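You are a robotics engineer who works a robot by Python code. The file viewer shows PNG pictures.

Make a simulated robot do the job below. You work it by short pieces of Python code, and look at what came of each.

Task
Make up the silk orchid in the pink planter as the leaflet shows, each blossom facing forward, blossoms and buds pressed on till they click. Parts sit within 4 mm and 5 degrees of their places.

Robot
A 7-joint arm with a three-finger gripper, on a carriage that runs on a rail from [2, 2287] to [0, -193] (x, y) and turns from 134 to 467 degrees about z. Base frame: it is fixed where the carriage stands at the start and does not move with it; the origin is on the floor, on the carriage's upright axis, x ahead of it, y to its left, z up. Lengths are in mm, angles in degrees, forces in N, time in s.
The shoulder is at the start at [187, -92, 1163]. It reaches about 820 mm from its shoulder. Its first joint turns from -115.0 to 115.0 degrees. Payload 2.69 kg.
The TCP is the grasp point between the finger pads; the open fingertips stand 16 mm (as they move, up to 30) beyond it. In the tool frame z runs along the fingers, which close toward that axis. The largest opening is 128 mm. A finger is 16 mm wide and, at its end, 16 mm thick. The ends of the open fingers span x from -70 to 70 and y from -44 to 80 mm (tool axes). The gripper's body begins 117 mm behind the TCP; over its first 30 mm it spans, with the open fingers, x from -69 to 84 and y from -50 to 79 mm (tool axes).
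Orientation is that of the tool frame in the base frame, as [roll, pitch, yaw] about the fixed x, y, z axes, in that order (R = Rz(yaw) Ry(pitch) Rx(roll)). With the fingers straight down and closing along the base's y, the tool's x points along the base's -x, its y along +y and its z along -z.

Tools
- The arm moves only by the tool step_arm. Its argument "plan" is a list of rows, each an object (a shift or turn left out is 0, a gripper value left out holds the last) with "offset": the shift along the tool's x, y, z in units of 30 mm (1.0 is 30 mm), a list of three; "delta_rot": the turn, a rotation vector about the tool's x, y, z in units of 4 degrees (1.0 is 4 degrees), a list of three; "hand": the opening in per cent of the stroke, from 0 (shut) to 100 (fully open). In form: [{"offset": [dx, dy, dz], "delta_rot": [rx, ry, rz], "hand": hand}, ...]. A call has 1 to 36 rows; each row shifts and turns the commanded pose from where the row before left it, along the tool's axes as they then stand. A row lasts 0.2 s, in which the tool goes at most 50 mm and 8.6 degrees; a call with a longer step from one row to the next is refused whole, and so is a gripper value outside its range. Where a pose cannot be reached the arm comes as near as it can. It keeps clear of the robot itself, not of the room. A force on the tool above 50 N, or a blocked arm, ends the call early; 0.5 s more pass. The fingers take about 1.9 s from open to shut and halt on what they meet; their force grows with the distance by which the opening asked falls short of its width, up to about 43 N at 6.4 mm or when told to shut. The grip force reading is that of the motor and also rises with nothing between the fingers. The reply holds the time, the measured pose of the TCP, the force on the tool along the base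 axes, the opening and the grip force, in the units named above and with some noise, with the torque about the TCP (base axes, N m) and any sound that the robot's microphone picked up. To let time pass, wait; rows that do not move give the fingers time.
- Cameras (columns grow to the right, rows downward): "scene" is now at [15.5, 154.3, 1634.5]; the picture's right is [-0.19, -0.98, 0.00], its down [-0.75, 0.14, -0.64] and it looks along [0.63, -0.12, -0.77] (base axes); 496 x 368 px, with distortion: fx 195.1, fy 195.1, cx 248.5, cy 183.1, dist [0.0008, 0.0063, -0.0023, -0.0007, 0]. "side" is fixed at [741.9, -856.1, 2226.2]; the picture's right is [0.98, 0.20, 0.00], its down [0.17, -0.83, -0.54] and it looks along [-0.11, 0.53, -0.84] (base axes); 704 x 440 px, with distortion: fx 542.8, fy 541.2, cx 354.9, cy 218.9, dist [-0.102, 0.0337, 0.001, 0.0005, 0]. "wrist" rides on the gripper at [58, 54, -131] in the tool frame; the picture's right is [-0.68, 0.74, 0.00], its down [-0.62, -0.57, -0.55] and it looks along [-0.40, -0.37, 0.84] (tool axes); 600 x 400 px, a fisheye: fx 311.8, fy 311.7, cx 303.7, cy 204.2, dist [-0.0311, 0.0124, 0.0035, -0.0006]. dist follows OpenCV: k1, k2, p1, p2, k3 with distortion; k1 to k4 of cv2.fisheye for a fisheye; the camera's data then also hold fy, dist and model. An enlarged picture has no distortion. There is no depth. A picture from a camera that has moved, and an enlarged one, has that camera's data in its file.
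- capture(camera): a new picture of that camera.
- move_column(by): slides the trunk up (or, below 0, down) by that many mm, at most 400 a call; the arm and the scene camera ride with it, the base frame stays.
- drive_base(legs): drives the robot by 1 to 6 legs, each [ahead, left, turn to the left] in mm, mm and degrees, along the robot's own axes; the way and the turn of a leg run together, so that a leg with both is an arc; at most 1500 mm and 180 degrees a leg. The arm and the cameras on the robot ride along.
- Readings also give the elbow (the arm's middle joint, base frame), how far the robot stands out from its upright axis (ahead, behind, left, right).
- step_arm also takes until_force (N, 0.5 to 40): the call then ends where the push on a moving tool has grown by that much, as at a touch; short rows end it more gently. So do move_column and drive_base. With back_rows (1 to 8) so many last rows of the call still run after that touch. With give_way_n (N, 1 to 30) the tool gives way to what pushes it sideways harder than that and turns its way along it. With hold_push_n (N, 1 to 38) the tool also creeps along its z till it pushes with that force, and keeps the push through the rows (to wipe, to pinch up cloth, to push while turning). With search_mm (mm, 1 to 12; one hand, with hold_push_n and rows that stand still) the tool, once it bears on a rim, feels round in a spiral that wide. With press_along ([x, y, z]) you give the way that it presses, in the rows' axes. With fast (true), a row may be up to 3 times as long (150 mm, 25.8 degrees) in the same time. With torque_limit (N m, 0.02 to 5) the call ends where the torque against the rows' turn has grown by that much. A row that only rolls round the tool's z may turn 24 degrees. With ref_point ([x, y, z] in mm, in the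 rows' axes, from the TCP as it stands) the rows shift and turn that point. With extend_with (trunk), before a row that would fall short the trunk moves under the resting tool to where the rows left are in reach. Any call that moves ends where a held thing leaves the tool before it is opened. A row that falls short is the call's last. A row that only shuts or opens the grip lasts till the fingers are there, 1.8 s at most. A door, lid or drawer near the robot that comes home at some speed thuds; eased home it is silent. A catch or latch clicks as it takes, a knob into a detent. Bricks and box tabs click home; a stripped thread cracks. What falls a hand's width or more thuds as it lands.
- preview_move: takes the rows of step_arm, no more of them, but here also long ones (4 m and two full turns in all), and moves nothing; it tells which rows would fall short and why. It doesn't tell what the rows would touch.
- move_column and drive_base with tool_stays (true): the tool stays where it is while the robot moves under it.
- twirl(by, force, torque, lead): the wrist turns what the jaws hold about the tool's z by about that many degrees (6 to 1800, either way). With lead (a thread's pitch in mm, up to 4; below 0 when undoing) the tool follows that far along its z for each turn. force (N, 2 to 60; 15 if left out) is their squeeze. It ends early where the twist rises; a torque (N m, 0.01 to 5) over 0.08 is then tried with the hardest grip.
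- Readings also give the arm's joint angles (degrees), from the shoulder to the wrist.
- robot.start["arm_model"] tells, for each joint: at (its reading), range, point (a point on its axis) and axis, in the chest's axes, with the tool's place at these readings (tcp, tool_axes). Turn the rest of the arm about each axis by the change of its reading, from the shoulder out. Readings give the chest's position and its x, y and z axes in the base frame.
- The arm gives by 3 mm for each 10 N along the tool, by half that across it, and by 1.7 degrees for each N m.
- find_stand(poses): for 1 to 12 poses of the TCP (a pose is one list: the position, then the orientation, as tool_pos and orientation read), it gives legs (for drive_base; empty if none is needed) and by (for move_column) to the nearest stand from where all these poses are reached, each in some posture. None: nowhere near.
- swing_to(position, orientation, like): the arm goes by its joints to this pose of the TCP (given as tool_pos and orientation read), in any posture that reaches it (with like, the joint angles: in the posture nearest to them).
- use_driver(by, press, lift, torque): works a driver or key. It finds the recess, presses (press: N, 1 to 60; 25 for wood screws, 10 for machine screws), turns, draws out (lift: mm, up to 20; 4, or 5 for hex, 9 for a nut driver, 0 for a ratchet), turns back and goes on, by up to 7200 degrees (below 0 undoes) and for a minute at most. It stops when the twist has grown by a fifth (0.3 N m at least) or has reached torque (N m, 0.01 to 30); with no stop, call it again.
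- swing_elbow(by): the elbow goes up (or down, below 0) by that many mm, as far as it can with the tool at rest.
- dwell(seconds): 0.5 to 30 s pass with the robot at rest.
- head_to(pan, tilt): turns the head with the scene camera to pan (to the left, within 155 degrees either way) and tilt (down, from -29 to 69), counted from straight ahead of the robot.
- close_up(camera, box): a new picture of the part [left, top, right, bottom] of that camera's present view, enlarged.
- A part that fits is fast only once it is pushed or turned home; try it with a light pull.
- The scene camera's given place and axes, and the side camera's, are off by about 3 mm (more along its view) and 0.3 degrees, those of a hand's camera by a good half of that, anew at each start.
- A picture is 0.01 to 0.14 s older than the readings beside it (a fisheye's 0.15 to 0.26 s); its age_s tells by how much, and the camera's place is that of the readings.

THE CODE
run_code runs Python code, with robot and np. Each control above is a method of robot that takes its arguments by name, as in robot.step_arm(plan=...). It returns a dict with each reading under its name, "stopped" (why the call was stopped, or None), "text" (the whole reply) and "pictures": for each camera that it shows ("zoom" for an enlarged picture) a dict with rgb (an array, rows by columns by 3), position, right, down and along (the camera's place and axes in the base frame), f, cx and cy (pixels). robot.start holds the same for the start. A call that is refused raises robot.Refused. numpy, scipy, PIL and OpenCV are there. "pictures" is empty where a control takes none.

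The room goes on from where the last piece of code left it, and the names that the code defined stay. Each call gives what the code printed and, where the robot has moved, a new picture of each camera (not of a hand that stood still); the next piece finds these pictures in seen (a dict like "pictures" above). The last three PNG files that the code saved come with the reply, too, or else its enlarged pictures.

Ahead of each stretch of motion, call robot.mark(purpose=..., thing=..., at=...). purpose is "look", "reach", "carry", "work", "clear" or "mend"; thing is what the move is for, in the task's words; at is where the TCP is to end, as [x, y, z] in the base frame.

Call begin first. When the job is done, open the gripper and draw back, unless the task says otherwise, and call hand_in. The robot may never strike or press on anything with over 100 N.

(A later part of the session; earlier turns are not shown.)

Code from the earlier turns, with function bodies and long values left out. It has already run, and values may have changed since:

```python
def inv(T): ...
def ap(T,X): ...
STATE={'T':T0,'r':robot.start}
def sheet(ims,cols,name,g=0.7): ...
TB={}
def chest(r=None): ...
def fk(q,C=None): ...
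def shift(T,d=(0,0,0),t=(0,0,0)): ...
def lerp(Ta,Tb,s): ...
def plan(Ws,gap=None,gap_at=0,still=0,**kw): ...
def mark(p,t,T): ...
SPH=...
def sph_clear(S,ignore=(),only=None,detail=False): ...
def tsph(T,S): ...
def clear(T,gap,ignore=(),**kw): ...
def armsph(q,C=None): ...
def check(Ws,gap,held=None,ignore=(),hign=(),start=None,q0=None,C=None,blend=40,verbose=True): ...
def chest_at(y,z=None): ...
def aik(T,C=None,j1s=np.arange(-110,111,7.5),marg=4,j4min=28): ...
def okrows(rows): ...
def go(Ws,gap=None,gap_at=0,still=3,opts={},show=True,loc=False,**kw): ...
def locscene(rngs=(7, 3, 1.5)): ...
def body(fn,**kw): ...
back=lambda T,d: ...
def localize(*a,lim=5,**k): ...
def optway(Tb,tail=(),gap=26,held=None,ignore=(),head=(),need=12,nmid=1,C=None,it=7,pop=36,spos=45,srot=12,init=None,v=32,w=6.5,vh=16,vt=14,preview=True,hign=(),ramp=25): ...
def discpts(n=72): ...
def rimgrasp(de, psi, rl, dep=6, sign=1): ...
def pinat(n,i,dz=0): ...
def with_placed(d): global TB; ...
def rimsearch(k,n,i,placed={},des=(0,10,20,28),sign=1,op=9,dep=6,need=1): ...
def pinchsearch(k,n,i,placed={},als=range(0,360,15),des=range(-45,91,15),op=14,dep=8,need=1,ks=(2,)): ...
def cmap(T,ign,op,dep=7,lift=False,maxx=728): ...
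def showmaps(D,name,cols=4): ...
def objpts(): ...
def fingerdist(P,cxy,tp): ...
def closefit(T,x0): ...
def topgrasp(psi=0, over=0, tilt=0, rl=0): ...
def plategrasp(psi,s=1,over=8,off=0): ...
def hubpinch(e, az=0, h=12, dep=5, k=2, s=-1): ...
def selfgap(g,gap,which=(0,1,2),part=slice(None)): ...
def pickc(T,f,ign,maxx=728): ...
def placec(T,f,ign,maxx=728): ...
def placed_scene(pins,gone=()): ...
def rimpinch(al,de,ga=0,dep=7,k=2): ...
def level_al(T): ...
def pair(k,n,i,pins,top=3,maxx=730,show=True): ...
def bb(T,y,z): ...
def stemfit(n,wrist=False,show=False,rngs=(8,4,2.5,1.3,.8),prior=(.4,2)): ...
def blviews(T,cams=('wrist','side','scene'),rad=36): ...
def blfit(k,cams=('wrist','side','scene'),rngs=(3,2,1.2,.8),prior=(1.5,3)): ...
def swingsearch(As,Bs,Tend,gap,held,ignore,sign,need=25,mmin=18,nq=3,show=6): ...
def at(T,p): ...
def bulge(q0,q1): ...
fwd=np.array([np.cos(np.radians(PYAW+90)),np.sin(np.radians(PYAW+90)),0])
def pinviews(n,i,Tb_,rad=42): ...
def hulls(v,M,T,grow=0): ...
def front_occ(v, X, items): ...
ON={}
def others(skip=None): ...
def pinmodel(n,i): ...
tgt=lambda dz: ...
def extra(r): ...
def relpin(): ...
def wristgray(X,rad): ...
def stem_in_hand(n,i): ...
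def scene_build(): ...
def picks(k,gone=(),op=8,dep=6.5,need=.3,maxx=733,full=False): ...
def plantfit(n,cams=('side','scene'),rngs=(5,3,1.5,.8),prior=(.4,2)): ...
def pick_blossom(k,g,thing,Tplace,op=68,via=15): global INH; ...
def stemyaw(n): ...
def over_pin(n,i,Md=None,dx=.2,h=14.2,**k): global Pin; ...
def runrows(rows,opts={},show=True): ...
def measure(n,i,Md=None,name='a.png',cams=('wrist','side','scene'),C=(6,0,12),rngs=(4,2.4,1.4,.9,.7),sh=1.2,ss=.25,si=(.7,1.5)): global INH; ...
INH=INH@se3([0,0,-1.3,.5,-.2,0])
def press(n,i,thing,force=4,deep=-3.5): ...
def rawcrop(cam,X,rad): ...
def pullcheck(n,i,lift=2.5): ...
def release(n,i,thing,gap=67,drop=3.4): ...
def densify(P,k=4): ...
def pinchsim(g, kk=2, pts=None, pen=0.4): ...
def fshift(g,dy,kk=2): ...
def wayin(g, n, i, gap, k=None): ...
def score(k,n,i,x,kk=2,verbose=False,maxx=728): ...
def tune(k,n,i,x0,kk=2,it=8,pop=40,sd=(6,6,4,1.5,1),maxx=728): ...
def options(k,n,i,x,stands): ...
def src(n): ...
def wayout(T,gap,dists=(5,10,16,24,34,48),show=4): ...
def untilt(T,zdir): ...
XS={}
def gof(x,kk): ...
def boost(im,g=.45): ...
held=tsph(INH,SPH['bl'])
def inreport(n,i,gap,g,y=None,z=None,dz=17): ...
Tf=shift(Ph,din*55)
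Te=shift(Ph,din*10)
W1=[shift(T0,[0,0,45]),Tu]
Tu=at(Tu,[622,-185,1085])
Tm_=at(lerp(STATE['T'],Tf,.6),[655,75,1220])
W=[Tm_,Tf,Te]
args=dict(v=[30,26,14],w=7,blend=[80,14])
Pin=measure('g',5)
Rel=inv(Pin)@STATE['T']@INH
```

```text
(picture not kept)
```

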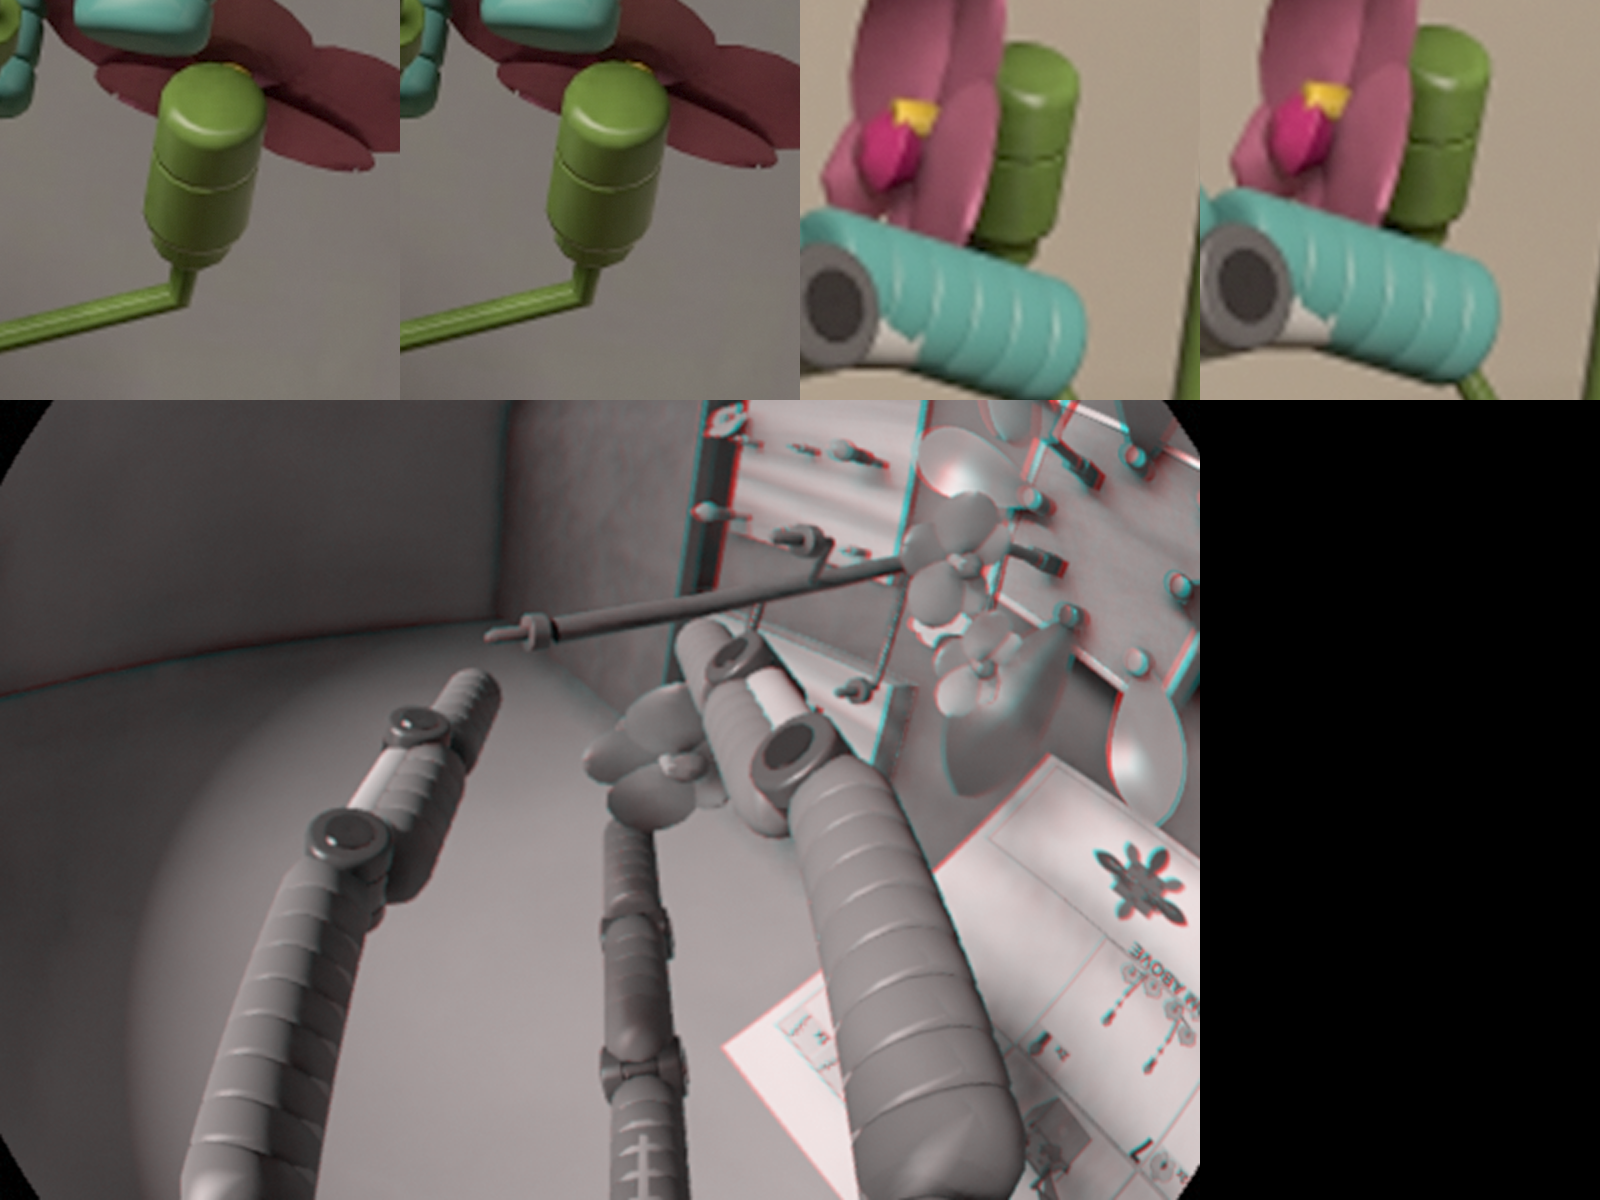

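```python
release('g',5,'pink blossom',gap=68,drop=3)
print(clear(STATE['T'],68,detail=True))
dout=wayout(STATE['T'],68)
scene_build();c,XS['P4'],_=tune('P4','n',3,XS['P4'],it=6,sd=(4,5,3,1,.8));print(c)
options('P4','n',3,XS['P4'],[(250,1100),(250,1100),(250,1157)])
G=TB['P4']@gof(XS['P4'],1)
for y,z in ((250,1050),(220,1100),(200,1157),(160,1157)): print(y,z,bb(G,y,z),bb(back(G,70),y,z))
```

```text
t 414.4 pos [723.6, 32.8, 1131.7] F [-1.4, 0.0, 2.1] M [0.09, 0.39, -0.1] gap 59.5 gf 43.0 q [3, -8, 74, 39, -94, 102, -58] 
t 415.4 pos [723.8, 33.0, 1131.8] F [-0.29, 0.25, 0.33] M [-0.02, -0.02, 0.0] gap 67.7 gf 0.0 q [3, -8, 75, 39, -94, 102, -58] 
{'stem_g': 10.5, 'g5': 4.2}
    4.5 [-0.    0.99  0.12] [ 5.   6.2  9.5 15.8 24.3 33. ]
    4.4 [-0.03  0.98 -0.2 ] [ 4.9  6.4  9.5 13.7 15.1 21.5]
    4.3 [ 0.16  0.92 -0.36] [ 4.8  5.8  8.3 10.9  8.8 15.4]
    4.2 [-0.15  0.77  0.62] [ 4.7  6.   8.9 14.7 23.1 35.8]
    [ 31.4 -29.6  -3.8  -2.3   6.5] pick 3.4 place 6.4 {'gap': np.float64(56.0), 'slide': np.float64(-0.5), 'angles': [14, 12], 'depth': [np.float64(14.3), np.float64(8.8)]} wrist [ 416. -257.  998.] [ 658.  325. 1003.]
4.3936944257428125
k 2 turn 118 pick 3.4 place 6.4 way (np.float64(6.897936003891562), (40, 0))
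    pick (250, 1100) [(40, [45, 13, 73, 66, 114, 16, -132]), (43, [55, 0, 73, 67, -47, -15, 47])]
    place (250, 1100) [(12, [-50, 55, 79, 47, -146, 152, 65]), (8, [-55, 61, 84, 36, 156, -151, 4])]
    place (250, 1157) [(13, [-40, 43, 84, 52, -141, 151, 76]), (4, [-50, 55, 91, 34, 160, -152, 11])]
k 1 turn 43 pick 3.4 place 6.4 way (np.float64(6.89793600389158), (40, 0))
    pick (250, 1100) [(43, [50, 6, 73, 67, 121, 16, 103]), (43, [55, 0, 73, 67, -47, -15, -73])]
    place (250, 1100) [(12, [-50, 55, 79, 47, -146, 152, -55]), (8, [-55, 61, 84, 36, 156, -151, -116])]
    place (250, 1157) [(13, [-40, 43, 84, 52, -141, 151, -44]), (4, [-50, 55, 91, 34, 160, -152, -109])]
k 0 turn 131 pick 3.4 place 6.4 way (np.float64(6.8979360038915605), (40, 0))
    pick (250, 1100) [(43, [50, 6, 73, 67, 121, 16, -17]), (27, [85, -40, 79, 51, -106, -4, -132])]
    place (250, 1100) [(10, [-30, 30, 70, 69, -139, 154, -162]), (8, [-55, 61, 84, 36, 156, -151, 124])]
    place (250, 1157) [(12, [-30, 30, 80, 62, -136, 152, -158]), (4, [-50, 55, 91, 34, 160, -152, 131])]
250 1050 [(47, [55, 0, 65, 71, 111, 13, 116]), (47, [55, 0, 65, 71, -63, -13, -58])] [(58, [30, 35, 53, 85, 101, 21, 114]), (61, [30, 35, 53, 85, -69, -21, -55])]
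220 1100 [(46, [30, 31, 71, 71, 118, 20, 100]), (54, [55, -3, 68, 78, -24, -20, -92])] [(55, [10, 58, 62, 79, 103, 25, 108]), (60, [15, 52, 60, 84, -57, -25, -67])]
200 1157 [(40, [20, 42, 81, 64, 121, 23, 95]), (54, [50, 2, 76, 78, -14, -28, -99])] [(48, [5, 63, 70, 77, 116, 28, 92]), (61, [15, 51, 67, 86, -37, -31, -85])]
160 1157 [(42, [5, 58, 80, 66, 121, 24, 92]), (61, [30, 27, 74, 85, -15, -34, -98])] [(49, [-10, 78, 70, 77, 115, 27, 93]), (60, [0, 67, 67, 87, -37, -32, -85])]
at 415 s; pictures: scene, wrist, side, z.png
```

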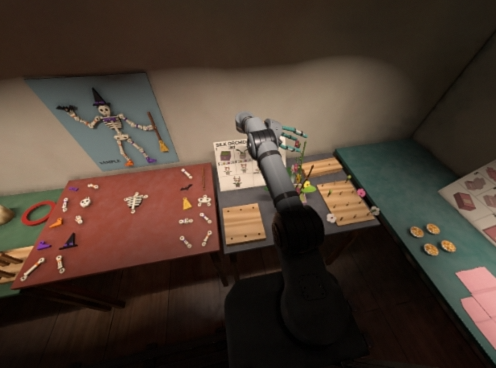

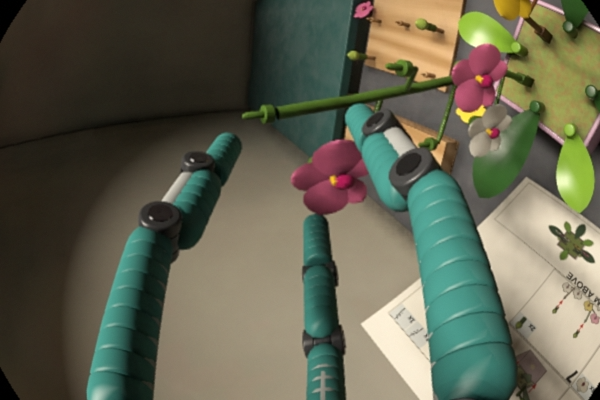

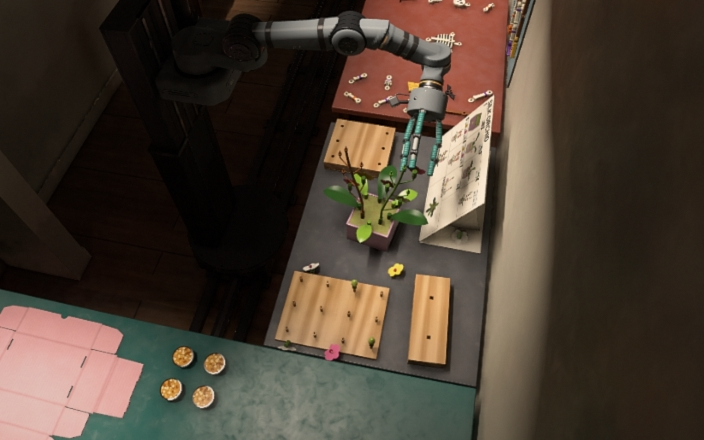

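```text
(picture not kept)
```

```python
def tune2(k,n,i,x0,de,**kw):
    global score
    s0=score
    def s1(k,n,i,x,kk=2,verbose=False,maxx=728): return s0(k,n,i,x,kk,verbose,maxx)-max(0,abs(x[1]-de)-2)*.5
    score=s1
    try: x0=np.array(x0,float);x0[1]=de;return tune(k,n,i,x0,sd=(4,2,3,1,.8),**kw)
    finally: score=s0
for de in (-8,-16):
    c,XS['P4',de],_=tune2('P4','n',3,[29,0,-4,-1.5,6.5],de,it=7);x_=XS['P4',de];g_=gof(x_,1);print(de,c,wayin(g_,'n',3,57)[:2])
    for y,z in ((200,1130),(170,1130),(140,1130)): print('   ',y,z,'pick',bb(TB['P4']@g_,y,z)[0],'place',bb(pinat('n',3,10)@g_,y,z)[0],bb(shift(pinat('n',3,17)@g_,fwd*40+[0,0,25]),y,z)[0])
for de in (-25,-33,-41):
    c,XS['W1',de],_=tune2('W1','g',3,[322,0,0,0,6.3],de,it=7);x_=XS['W1',de];g_=gof(x_,1);print(de,c,wayin(g_,'g',3,58)[:2])
    for y,z in ((200,1130),(140,1130)): print('   ',y,z,'pick',bb(TB['W1']@g_,y,z)[0],'place',bb(pinat('g',3,10)@g_,y,z)[0],bb(shift(pinat('g',3,17)@g_,fwd*40+[0,0,10]),y,z)[0])
```

```text
[ 27.9 -10.   -0.3  -0.4   6.7] pick 3.1 place 6.8 {'gap': np.float64(57.0), 'slide': np.float64(-0.8), 'angles': [18, 16], 'depth': [np.float64(12.3), np.float64(10.2)]} wrist [ 419. -352. 1038.] [ 592.  348. 1079.]
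-8 4.101549925360555 (np.float64(6.8979360038915605), (40, 0))
    200 1130 pick None place (45, [-50, 46, 58, 85, -112, 119, -17]) (37, [-55, 47, 57, 78, -115, 127, -30])
    170 1130 pick (11, [45, 13, 74, 59, 47, 32, 161]) place (41, [-50, 42, 58, 84, -111, 123, -19]) (32, [-55, 43, 58, 75, -116, 132, -33])
    140 1130 pick (25, [50, 5, 69, 73, 66, 25, 147]) place (37, [-50, 38, 59, 82, -111, 127, -22]) (26, [-55, 40, 59, 72, -118, 138, -38])
    [ 31.3 -15.7  -4.9  -2.    6.3] pick 3.4 place 4.7 {'gap': np.float64(55.9), 'slide': np.float64(-0.3), 'angles': [15, 9], 'depth': [np.float64(14.6), np.float64(10.2)]} wrist [ 434. -316. 1036.] [ 628.  337. 1068.]
-16 4.381249547296896 (np.float64(6.8979360038917825), (40, 0))
    200 1130 pick (18, [80, -34, 81, 44, 20, 24, -154]) place (32, [-40, 35, 62, 78, -115, 132, -23]) (22, [-45, 36, 61, 70, -122, 142, -38])
    170 1130 pick (22, [90, -49, 80, 46, 15, 21, -144]) place (28, [-40, 31, 63, 76, -115, 136, -26]) (15, [-45, 33, 62, 68, -125, 149, -43])
    140 1130 pick (48, [55, -6, 66, 81, 104, 13, 124]) place (22, [-40, 27, 64, 74, -116, 142, -30]) (6, [-45, 29, 64, 64, -131, 158, -52])
    [307.5 -30.5  -1.1   0.7   4.6] pick -0.8 place 7.4 {'gap': np.float64(56.8), 'slide': np.float64(-1.4), 'angles': [13, 21], 'depth': [np.float64(9.3), np.float64(11.1)]} wrist [ 446.  -25. 1058.] [ 658.  323. 1017.]
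-25 -1.5287785274018502 (np.float64(5.2431833876978775), (20, 0))
    200 1130 pick (50, [-30, 80, 58, 97, -65, 18, 62]) place (33, [10, -29, 74, 64, -131, 121, -105]) (33, [-5, -14, 72, 64, -131, 120, -107])
    140 1130 pick (45, [-45, 90, 57, 99, -67, 20, 68]) place (33, [-10, -10, 74, 63, -131, 121, -106]) (31, [-20, -1, 75, 55, -132, 123, -114])
    [321.7 -38.7  -0.1  -1.2   6.3] pick 3.4 place 9.6 {'gap': np.float64(57.5), 'slide': np.float64(-0.0), 'angles': [21, 5], 'depth': [np.float64(12.4), np.float64(11.6)]} wrist [ 460.  -74. 1074.] [654. 314. 965.]
-33 2.562154738670052 (np.float64(5.24318338769768), (20, 0))
    200 1130 pick (57, [-25, 78, 59, 87, -27, 32, 27]) place (18, [5, -22, 81, 63, -146, 131, -95]) (18, [-45, 40, 86, 43, -146, 114, -97])
    140 1130 pick (52, [-35, 83, 57, 94, -30, 28, 36]) place (18, [-10, -9, 82, 59, -146, 133, -99]) (18, [-35, 20, 85, 46, -146, 126, -104])
    [322.9 -41.6   0.4   1.8   6.4] pick 3.7 place 7.7 {'gap': np.float64(58.4), 'slide': np.float64(-0.1), 'angles': [2, 2], 'depth': [np.float64(12.6), np.float64(13.7)]} wrist [ 473.  -87. 1076.] [645. 307. 951.]
-41 4.696208955953966 (np.float64(5.243183387697881), (20, 0))
    200 1130 pick (61, [-20, 72, 60, 85, -27, 37, 25]) place (15, [10, -28, 82, 63, -149, 134, -96]) (15, [-50, 46, 89, 40, -149, 113, -95])
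    140 1130 pick (55, [-30, 77, 57, 92, -28, 33, 34]) place (15, [-50, 44, 91, 40, -149, 116, -96]) (15, [-45, 33, 89, 41, -149, 122, -102])
at 415 s; pictures: none, as the robot has not moved
```

```python
xW1=np.array([322.5,-40.5,.2,.6,6.4]);score('W1','g',3,xW1,1,True);kk=1;gb=gof(xW1,kk);G=TB['W1']@gb
for z in (1107,1060,1010): print(z,bb(G,250,z)[0],bb(pinat('g',3,10)@gb,250,z)[0])
T0=STATE['T'].copy();T1=shift(T0,np.array([-.15,.77,.62])*42);Tg=shift(back(G,60),[0,0,200]);print(Tg[:3,3])
q0=np.array(STATE['r']['joint angles']);q1=np.array(bb(Tg,250,1277)[0][1],float);print(q1)
Ta_=at(fk(q0+(q1-q0)*.35)[0],[625,40,1215]);Tb2=at(untilt(fk(q0+(q1-q0)*.75)[0],[0,-.15,-1]),[540,-85,1180])
W,args=optway(Tg,[],68,head=[T1],need=25,init=[Ta_,Tb2],w=8,srot=6,spos=25,it=9)
q=check(W,68,blend=args['blend'])
print([('%.1f %s'%clear(shift(Tg,[0,0,-s]),68)[:2],'%.1f %s'%sph_clear(armsph(q,chest_at(250,1277-s)))[:2]) for s in (0,50,100,150,200)])
```

```text
[322.5 -40.5   0.2   0.6   6.4] pick 3.6 place 8.7 {'gap': np.float64(58.2), 'slide': np.float64(0.1), 'angles': [2, 8], 'depth': [np.float64(13.5), np.float64(13.0)]} wrist [ 468.  -82. 1075.] [649. 310. 956.]
1107 (60, [-5, 59, 56, 87, -26, 37, 23]) (16, [25, -41, 80, 61, -148, 131, -98])
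1060 (59, [-5, 59, 49, 88, -26, 44, 18]) (16, [-55, 62, 81, 43, -148, 99, -90])
1010 (61, [-5, 59, 43, 86, -26, 53, 13]) (17, [-55, 62, 73, 49, -147, 97, -91])
[ 454.33 -119.55 1058.87]
[-10.  63.  45.  84. -26.  53.  13.]
   way 1 len 676 pen 0 ('stem_g', np.float64(26.3)) [[632.0, 61.0, 1193.0], [543.0, -46.0, 1133.0], [454.0, -120.0, 1059.0]]
  leg 0 {'hand': (4.2, 'g5', 0.0)}
  leg 1 {'hand': (26.2, 'stem_g', 1.83)}
  leg 2 {'hand': (27.2, 'stem_n', 2.96)}
  leg 3 {'hand': (27.7, 'stem_n', 3.0)}
  ik err 0.1 q [ 54. -23.  36. 105. -28.  45.  42.]
[('51.0 stem_n', '173.1 stem_n'), ('42.0 stem_n', '133.5 stem_n'), ('45.3 stem_n', '100.4 stem_n'), ('51.4 stem_n', '79.2 stem_n'), ('38.5 peg00', '73.0 stem_n')]
at 415 s; pictures: scene, wrist, side, z.png
```

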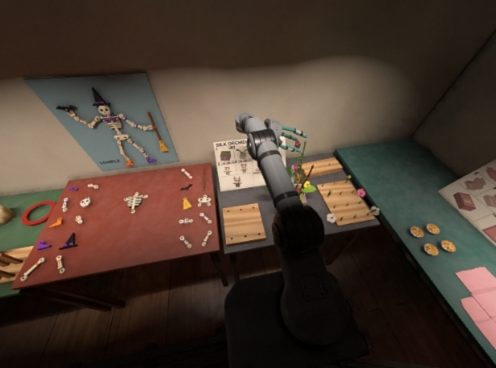

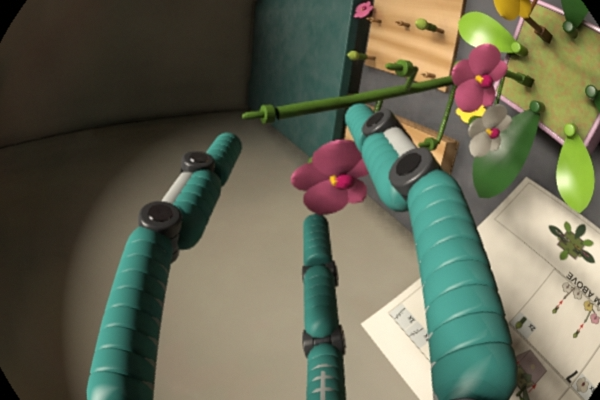

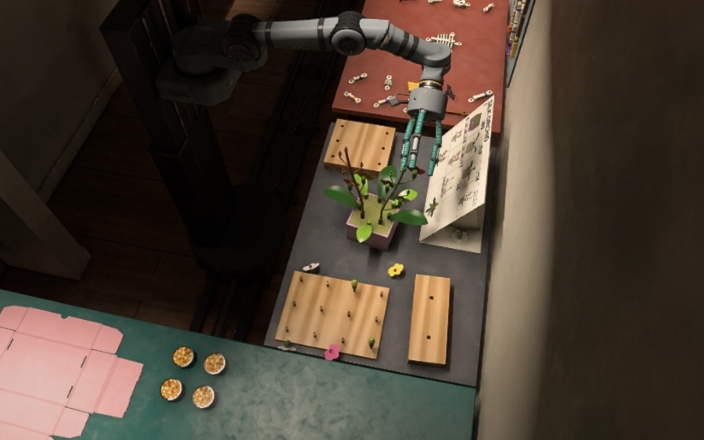

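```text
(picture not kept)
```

```python
args['v']=[14,26,26,28]
mark('reach','white blossom',G)
go(W,still=0,**args)
q=np.array(STATE['r']['joint angles']);C=chest()
cl=[min(clear(shift(STATE['T'],[0,0,-s]),68)[0],sph_clear(armsph(q,chest_at(C[1,3],C[2,3]-s)))[0]) for s in (0,50,100,150,185)];print(np.round(cl))
if min(cl)>25:
    body(robot.move_column,by=-185);locscene();localize()
    ims=blfit('W1')+plantfit('g');sheet(ims,4,'a.png')
```

```text
t 420.0 pos [458.9, -119.6, 1059.0] F [0.8, 1.3, -0.3] M [0.01, 0.0, 0.0] gap 67.7 gf 0.1 q [53, -22, 36, 104, -28, 46, 42] 
   pose [ 455.4  -119.66 1059.02] err [ 1.06 -0.11  0.15] [-0.06 -0.08 -0.06]
[51. 41. 45. 51. 52.]
t 422.9 pos [460.2, -119.4, 875.6] F [0.1, 0.0, 0.2] M [0.0, 0.02, 0.01] gap 67.7 gf 0.1 q [54, -24, 36, 103, -29, 46, 43] 
   chest [0.2, 249.0, 1092.8] base [-1.7, 250.3, -0.4] 
   head camera offset [ 0.98 -0.18  1.36 -0.03  0.13  0.02] med 0.27 493
   seen: shift [-1.66 -0.39  0.4 ] [ 0.09 -0.2   0.15] sd [0.27 0.52 0.5 ] n 112 / 113 br:112
W1 moved [ 0.03 -0.31  0.62] [0.1 0.  0.1]
g foot-hole [ -0.61  -0.96 -35.72] rot err [-0.65  1.21 -0.58]
   g 1 on pin [0.4 0.2 0.3] rot to stem [ 0.7 -1.   1.4] to planter [ 1.8 -0.2  0.8] [92, 88]
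   g 2 on pin [-0.   0.1  0.2] rot to stem [-0.2 -1.  -0.1] to planter [ 0.9 -0.1 -0.7] [86, 126]
   g 5 on pin [ 0.3 -0.1  0. ] rot to stem [ 0.1 -0.9  0.7] to planter [ 1.2 -0.1  0.1] [109, 131]
at 423 s; pictures: scene, wrist, side, z.png, a.png
```

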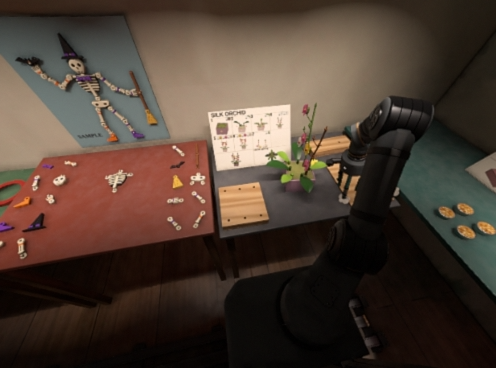

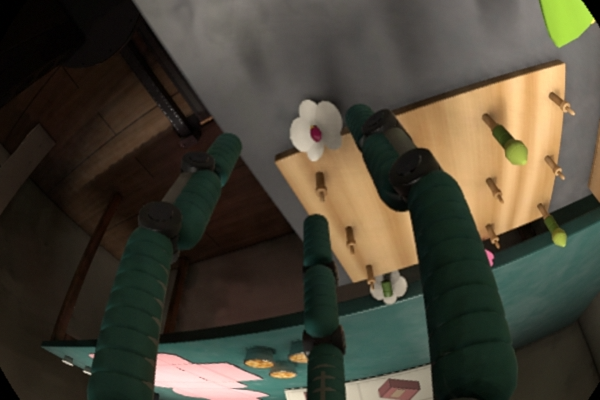

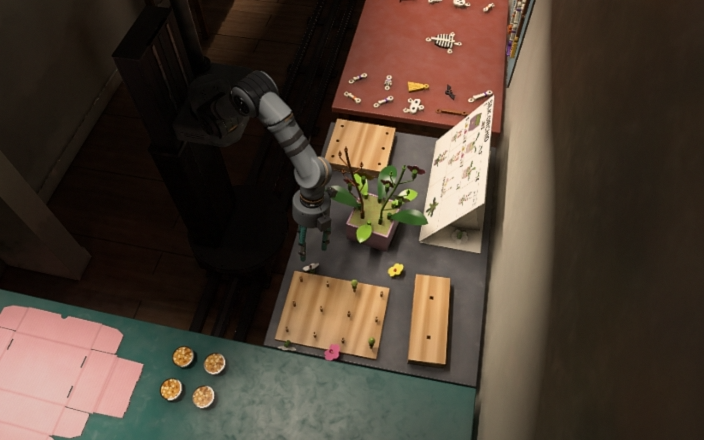

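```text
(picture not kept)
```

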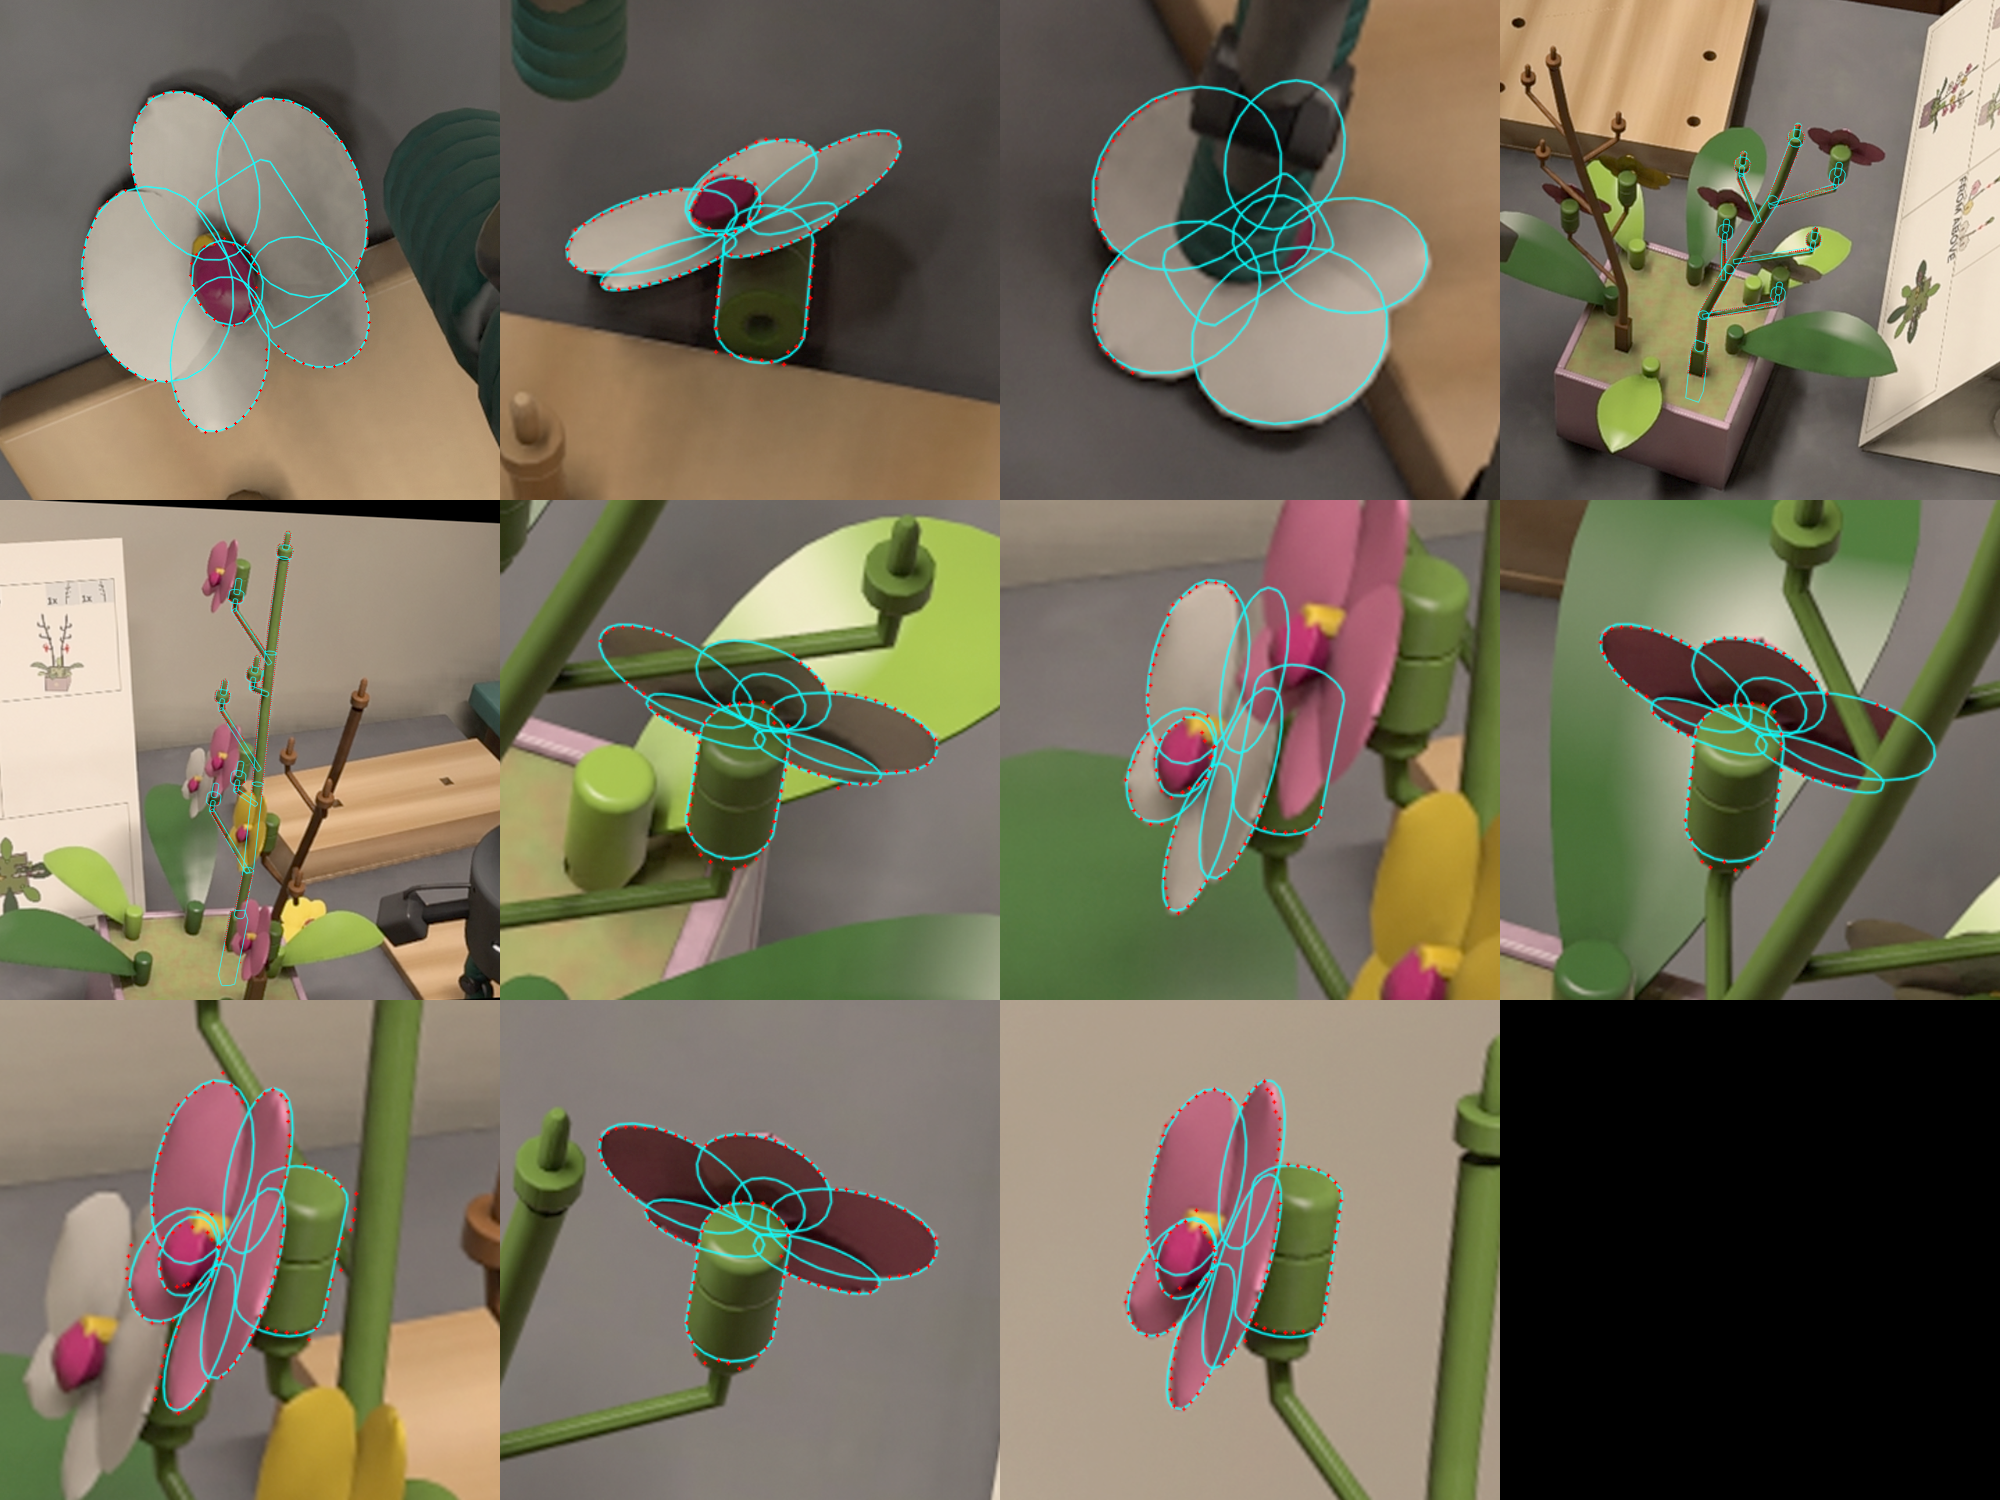

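```python
print(STATE['T'][:3,3].round(1),STATE['r']['joint angles'],STATE['r']['finger_gap'],list(ON),list(TB))
score('W1','g',3,xW1,1,True);G=TB['W1']@gb
print([(s,'%.1f %s'%clear(back(G,s),68)[:2]) for s in (0,8,15,22,30,45)])
print(okrows(plan([back(G,30),G],v=12,blend=8)))
```

```text
[ 458.9 -119.5  876.5] [54.5, -24.5, 36.2, 102.8, -28.6, 46.4, 42.6] 67.7 [('g', 1), ('g', 2), ('n', 1), ('n', 2), ('g', 5)] ['P4', 'Y2', 'W1', 'W3', 'W4']
    [322.5 -40.5   0.2   0.6   6.4] pick 4.3 place 8.4 {'gap': np.float64(58.2), 'slide': np.float64(0.1), 'angles': [2, 8], 'depth': [np.float64(13.5), np.float64(13.0)]} wrist [ 468.  -83. 1076.] [649. 309. 956.]
[(0, '3.6 W1'), (8, '4.5 W1'), (15, '7.6 W1'), (22, '12.3 peg00'), (30, '15.1 peg00'), (45, '25.6 peg00')]
(True, 'every row is in reach')
at 423 s; pictures: scene, wrist, side
```

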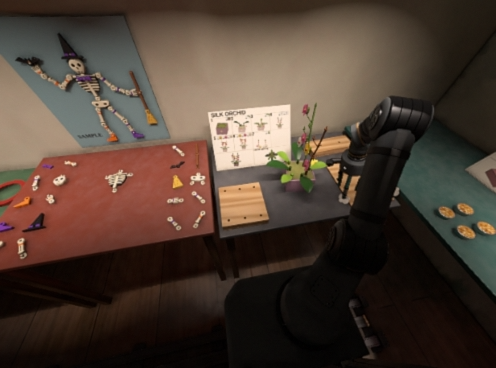

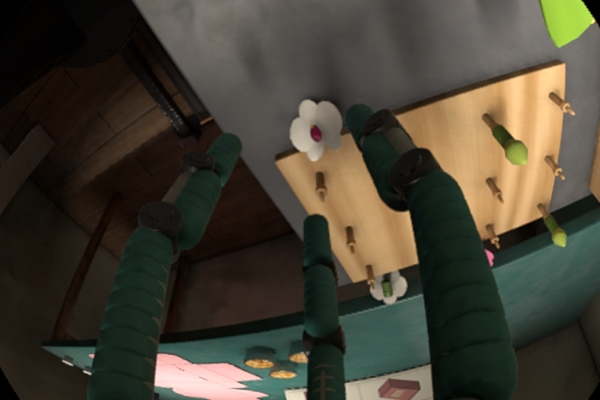

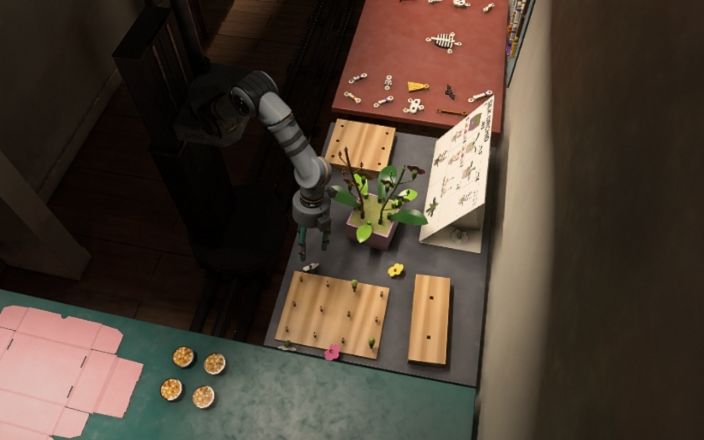

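```python
mark('reach','white blossom',G)
go([back(G,28)],v=16,still=2,loc=True)
blfit('W1');score('W1','g',3,xW1,1,True)
e=STATE['T'][:3,3]-back(TB['W1']@gb,28)[:3,3];print(e)
if np.linalg.norm(e)<4: pick_blossom('W1',gb,'white blossom',pinat('g',3)@gb)
```

```text
t 424.9 pos [450.9, -124.8, 826.4] F [0.28, 0.11, 0.17] M [0.0, 0.02, -0.01] gap 67.7 gf 0.2 q [55, -24, 43, 105, -30, 37, 49] 
   seen: shift [-1.21 -0.11 -0.87] [-0.01  0.1  -0.05] sd [0.28 0.52 0.6 ] n 102 / 105 br:102
   pose [ 450.48 -125.31  826.71] err [-1.93  0.17 -1.37] [-0.08  0.19 -0.09]
W1 moved [-0.01  0.06 -0.13] [-0.  0. -0.]
    [322.5 -40.5   0.2   0.6   6.4] pick 4.2 place 8.4 {'gap': np.float64(58.2), 'slide': np.float64(0.1), 'angles': [2, 8], 'depth': [np.float64(13.5), np.float64(13.0)]} wrist [ 468.  -82. 1076.] [649. 309. 956.]
[-1.93  0.08 -1.23]
t 426.4 pos [450.8, -130.6, 800.1] F [-0.9, -0.3, -0.8] M [-0.01, 0.05, 0.04] gap 67.7 gf 0.0 q [55, -24, 47, 103, -31, 34, 51] 
   pose [ 450.74 -130.17  800.4 ] err [ 0.05 -0.   -0.01] [-0.01  0.01 -0.01]
t 428.0 pos [452.5, -129.2, 800.1] F [0.23, 0.97, 1.29] M [0.01, -0.05, 0.03] gap 58.4 gf 42.7 q [55, -24, 47, 104, -31, 34, 51] 
   held: in hand [-0.12 -1.38  0.11  1.55  0.79 -1.05] hand [-0.12  0.18 -0.28  0.02 -0.02  0.02] sd [0.32 0.26 0.08 0.27 0.33 0.34 0.29 0.2  0.43] med 0.56 226
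   centre in hand [-15.6   7.7  23.1] planned [-15.7   9.   22.4]
at 428 s; pictures: scene, wrist, side, z.png, a.png
```

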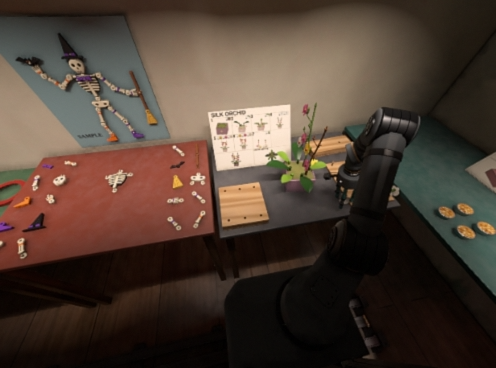

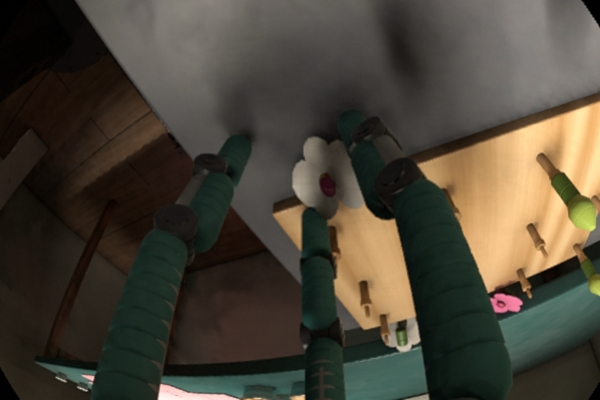

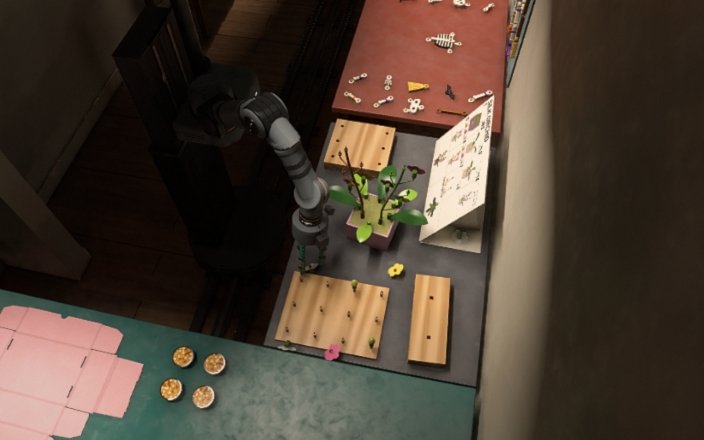

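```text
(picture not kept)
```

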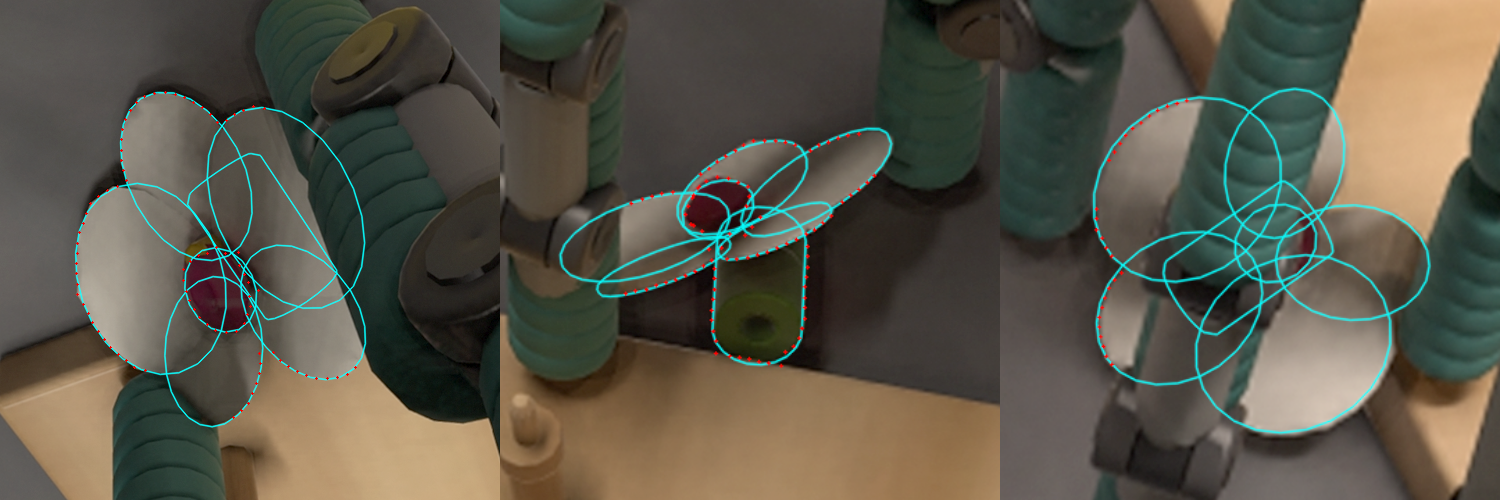

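```python
del TB['W1'];scene_build();held=tsph(INH,SPH['bl']);g=inv(INH)
w,Ph=inreport('g',3,58,g)
T0=STATE['T'].copy()
for d in ([0,0,1],[0,.2,1],[-.2,.2,1]): 
    d=np.array(d)/np.linalg.norm(d);print(d.round(2),[(round(clear(shift(T0,d*s),58)[0],1),round(sph_clear(tsph(shift(T0,d*s),held))[0],1)) for s in (0,8,16,30,50)])
q0=np.array(STATE['r']['joint angles']);Tf=shift(Ph,w[2]*55);S=aik(Tf,chest(),j1s=np.arange(-110,111,10.))
for m,q in sorted([(m,q) for m,q in S if q[5]>0],key=lambda r:r[1][0]): print(round(m),q.round())
```

```text
(np.float64(5.24318338769787), (20, 0), array([0.17, 0.93, 0.33]))
   on pin [np.float64(8.8), np.float64(8.8), np.float64(8.8), np.float64(8.9), np.float64(9.1)] open (np.float64(6.5040690369199075), 'stem_g')
   0 [ 716.   51. 1057.] 8.8 stem_g 4.9 stem_g (16, [25, -41, 75, 66, -148, 130, -95])
   8 [ 718.   59. 1060.] 15.5 stem_g 8.0 g5 (16, [20, -36, 74, 69, -148, 130, -93])
   16 [ 719.   66. 1062.] 16.9 g5 5.0 g5 (16, [-55, 61, 84, 41, -148, 100, -88])
   30 [ 722.   79. 1067.] 20.0 g5 14.0 g5 (17, [-55, 59, 84, 41, -147, 102, -90])
   50 [ 725.   98. 1074.] 33.1 g5 26.4 g5 (16, [-55, 57, 83, 40, -147, 103, -92])
   70 [ 728.  116. 1080.] 49.2 g5 43.1 g5 (17, [-50, 49, 79, 48, -147, 108, -92])
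[0. 0. 1.] [(np.float64(4.5), np.float64(-1.0)), (np.float64(10.9), np.float64(5.4)), (np.float64(11.8), np.float64(12.5)), (np.float64(14.6), np.float64(25.0)), (np.float64(27.2), np.float64(37.0))]
[0.   0.2  0.98] [(np.float64(4.5), np.float64(-1.0)), (np.float64(12.3), np.float64(5.9)), (np.float64(14.7), np.float64(13.6)), (np.float64(20.0), np.float64(27.1)), (np.float64(33.1), np.float64(44.6))]
[-0.19  0.19  0.96] [(np.float64(4.5), np.float64(-1.0)), (np.float64(12.2), np.float64(5.8)), (np.float64(15.0), np.float64(13.4)), (np.float64(20.7), np.float64(26.6)), (np.float64(33.7), np.float64(41.9))]
16 [ -50.   51.   79.   50. -148.  107.  -90.]
14 [ -40.   38.   74.   62. -150.  114.  -87.]
14 [ -30.   25.   72.   69. -150.  119.  -86.]
15 [ -20.   12.   70.   73. -149.  123.  -87.]
15 [ -10.   -1.   70.   74. -149.  126.  -89.]
16 [   0.  -15.   70.   73. -148.  129.  -92.]
16 [  10.  -28.   72.   68. -148.  132.  -97.]
15 [  20.  -41.   75.   60. -149.  133. -104.]
14 [  30.  -53.   81.   46. -150.  134. -113.]
at 428 s; pictures: none, as the robot has not moved
```

```python
Ph=pinat('g',3,15.5)@g
for e in (-.15,0,.12):
    d=fwd+[0,0,e];d/=np.linalg.norm(d);print(e,[('%.1f'%clear(shift(Ph,d*s),58)[0],'%.1f %s'%sph_clear(tsph(shift(Ph,d*s),held))[:2]) for s in (0,5,8,12,16,22,30,50)])
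din=fwd/np.linalg.norm(fwd);Tf=shift(Ph,din*60);Te=shift(Ph,din*9)
q1=np.array([-10,-1,70,74,-149,126,-89.]);T1=shift(T0,[0,9,45])
for s in (.2,.35,.5,.65,.8):
    T=fk(q0+(q1-q0)*s)[0];print(s,T[:3,3].round(),ap(T,[0,0,-280]).round(),'%.1f %s'%clear(T,58)[:2])
Ta_=at(fk(q0+(q1-q0)*.2)[0],[420,-50,965]);Tb2=at(fk(q0+(q1-q0)*.62)[0],[470,135,1020])
try:
    W,args=optway(Tf,[Te],58,held,head=[T1],need=26,init=[Ta_,Tb2],w=7,srot=8,spos=30,it=9)
    check(W,58,held,blend=args['blend'])
except RuntimeError as e: print(e)
```

```text
-0.15 [('8.7', '5.0 stem_g'), ('13.7', '3.2 stem_g'), ('16.6', '3.6 stem_g'), ('18.7', '5.7 stem_g'), ('20.6', '8.7 stem_g'), ('24.1', '14.0 stem_g'), ('29.8', '21.6 stem_g'), ('44.1', '40.2 g5')]
0 [('8.7', '5.0 stem_g'), ('13.7', '3.9 stem_g'), ('16.4', '4.7 stem_g'), ('18.6', '7.0 stem_g'), ('20.4', '10.1 stem_g'), ('23.5', '14.2 g5'), ('27.1', '19.9 g5'), ('41.1', '37.7 g5')]
0.12 [('8.7', '5.0 stem_g'), ('13.5', '4.5 stem_g'), ('16.2', '5.5 stem_g'), ('18.5', '8.0 stem_g'), ('20.3', '9.7 g5'), ('21.6', '12.1 g5'), ('24.9', '17.8 g5'), ('38.7', '34.6 g5')]
0.2 [ 464. -122.  813.] [ 539.  -15. 1060.] -13.8 stem_n
0.35 [ 494. -126.  844.] [ 582.   44. 1048.] -39.0 n2
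0.5 [ 546. -119.  891.] [ 616.  110. 1035.] -36.1 n2
0.65 [610. -87. 947.] [ 640.  181. 1022.] -13.6 n2
0.8 [ 672.  -24. 1006.] [ 654.  256. 1009.] -7.2 g1
   way 1 len 1045 pen 13 ('n1', np.float64(24.0)) [[389.0, -14.0, 920.0], [479.0, 129.0, 1019.0], [727.0, 110.0, 1056.0]]
  leg 0 {'hand': (4.5, 'table', 0.0), 'held': (-1.0, 'table', 0.0)}
  leg 1 {'hand': (33.9, 'stem_n', 1.39)}
  leg 2 {'hand': (23.8, 'n1', 2.81), 'held': (33.3, 'stem_n', 3.0)}
  leg 3 {'hand': (35.0, 'n2', 3.31), 'held': (25.5, 'n2', 3.45)}
  leg 4 {'hand': (17.4, 'stem_g', 5.0), 'held': (5.2, 'stem_g', 5.0)}
  ik err 0.2 q [  -1.   -8.   71.   78. -150.  126.  -84.]
at 428 s; pictures: scene, wrist, side, z.png
```

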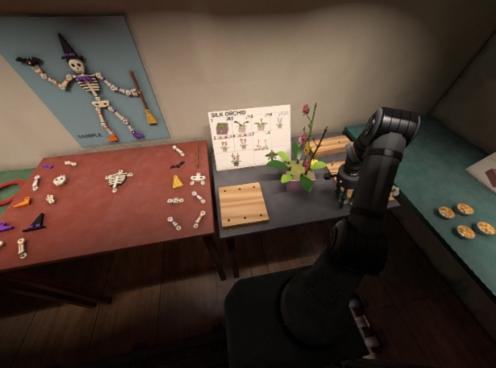

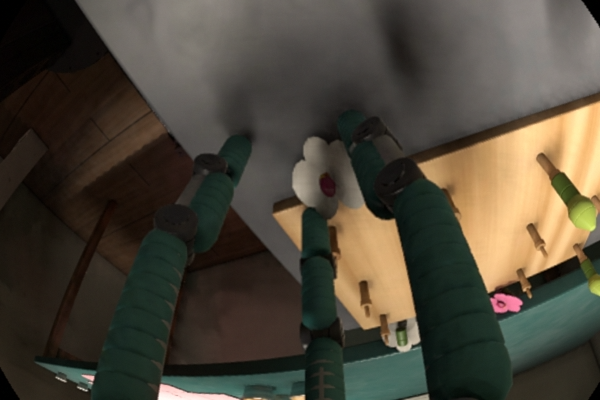

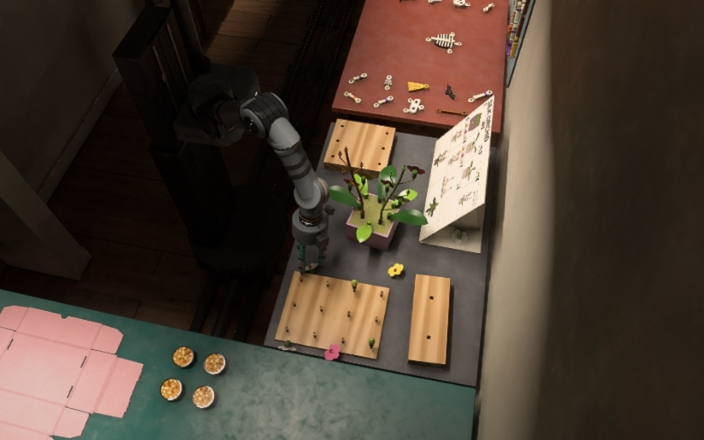

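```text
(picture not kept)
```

```python
W[-1]=shift(Ph,din*14+[0,0,1]);args['v']=[16,30,28,30,12]
go(W,loc=True,**args)
Pin=measure('g',3)
```

```text
t 432.5 pos [456.7, 87.4, 988.1] F [-0.2, 0.0, -0.8] M [-0.03, -0.04, 0.02] gap 58.4 gf 42.7 q [20, -45, 34, 120, -76, 95, 3] 
t 436.6 pos [719.8, 66.9, 1055.8] F [-0.27, 0.29, -0.42] M [0.01, -0.03, -0.01] gap 58.4 gf 43.0 q [-2, -8, 71, 77, -149, 126, -85] 
   seen: shift [ 0.38 -2.3   0.19] [ 0.18  0.05 -0.08] sd [0.76 0.7  0.64] n 124 / 135 br:57 sr:67
   pose [ 719.62   63.1  1056.77] err [ 0.74 -1.96  0.08] [ 0.21  0.05 -0.08]
   hand [ 1.28  0.46 -1.84 -0.1  -0.14 -0.  ] in hand [-0.07 -0.18 -0.01 -0.3   0.01 -0.07]
g foot-hole [ -0.66  -1.05 -36.04] rot err [-0.62  1.2  -0.17]
   pin alone [0.17 0.03 0.18] [0, 23, 28]
   hub - pin [13.73 -0.   17.45] rot [-0.2 -0.3 -0.3]
at 437 s; pictures: scene, wrist, side, z.png, a.png
```

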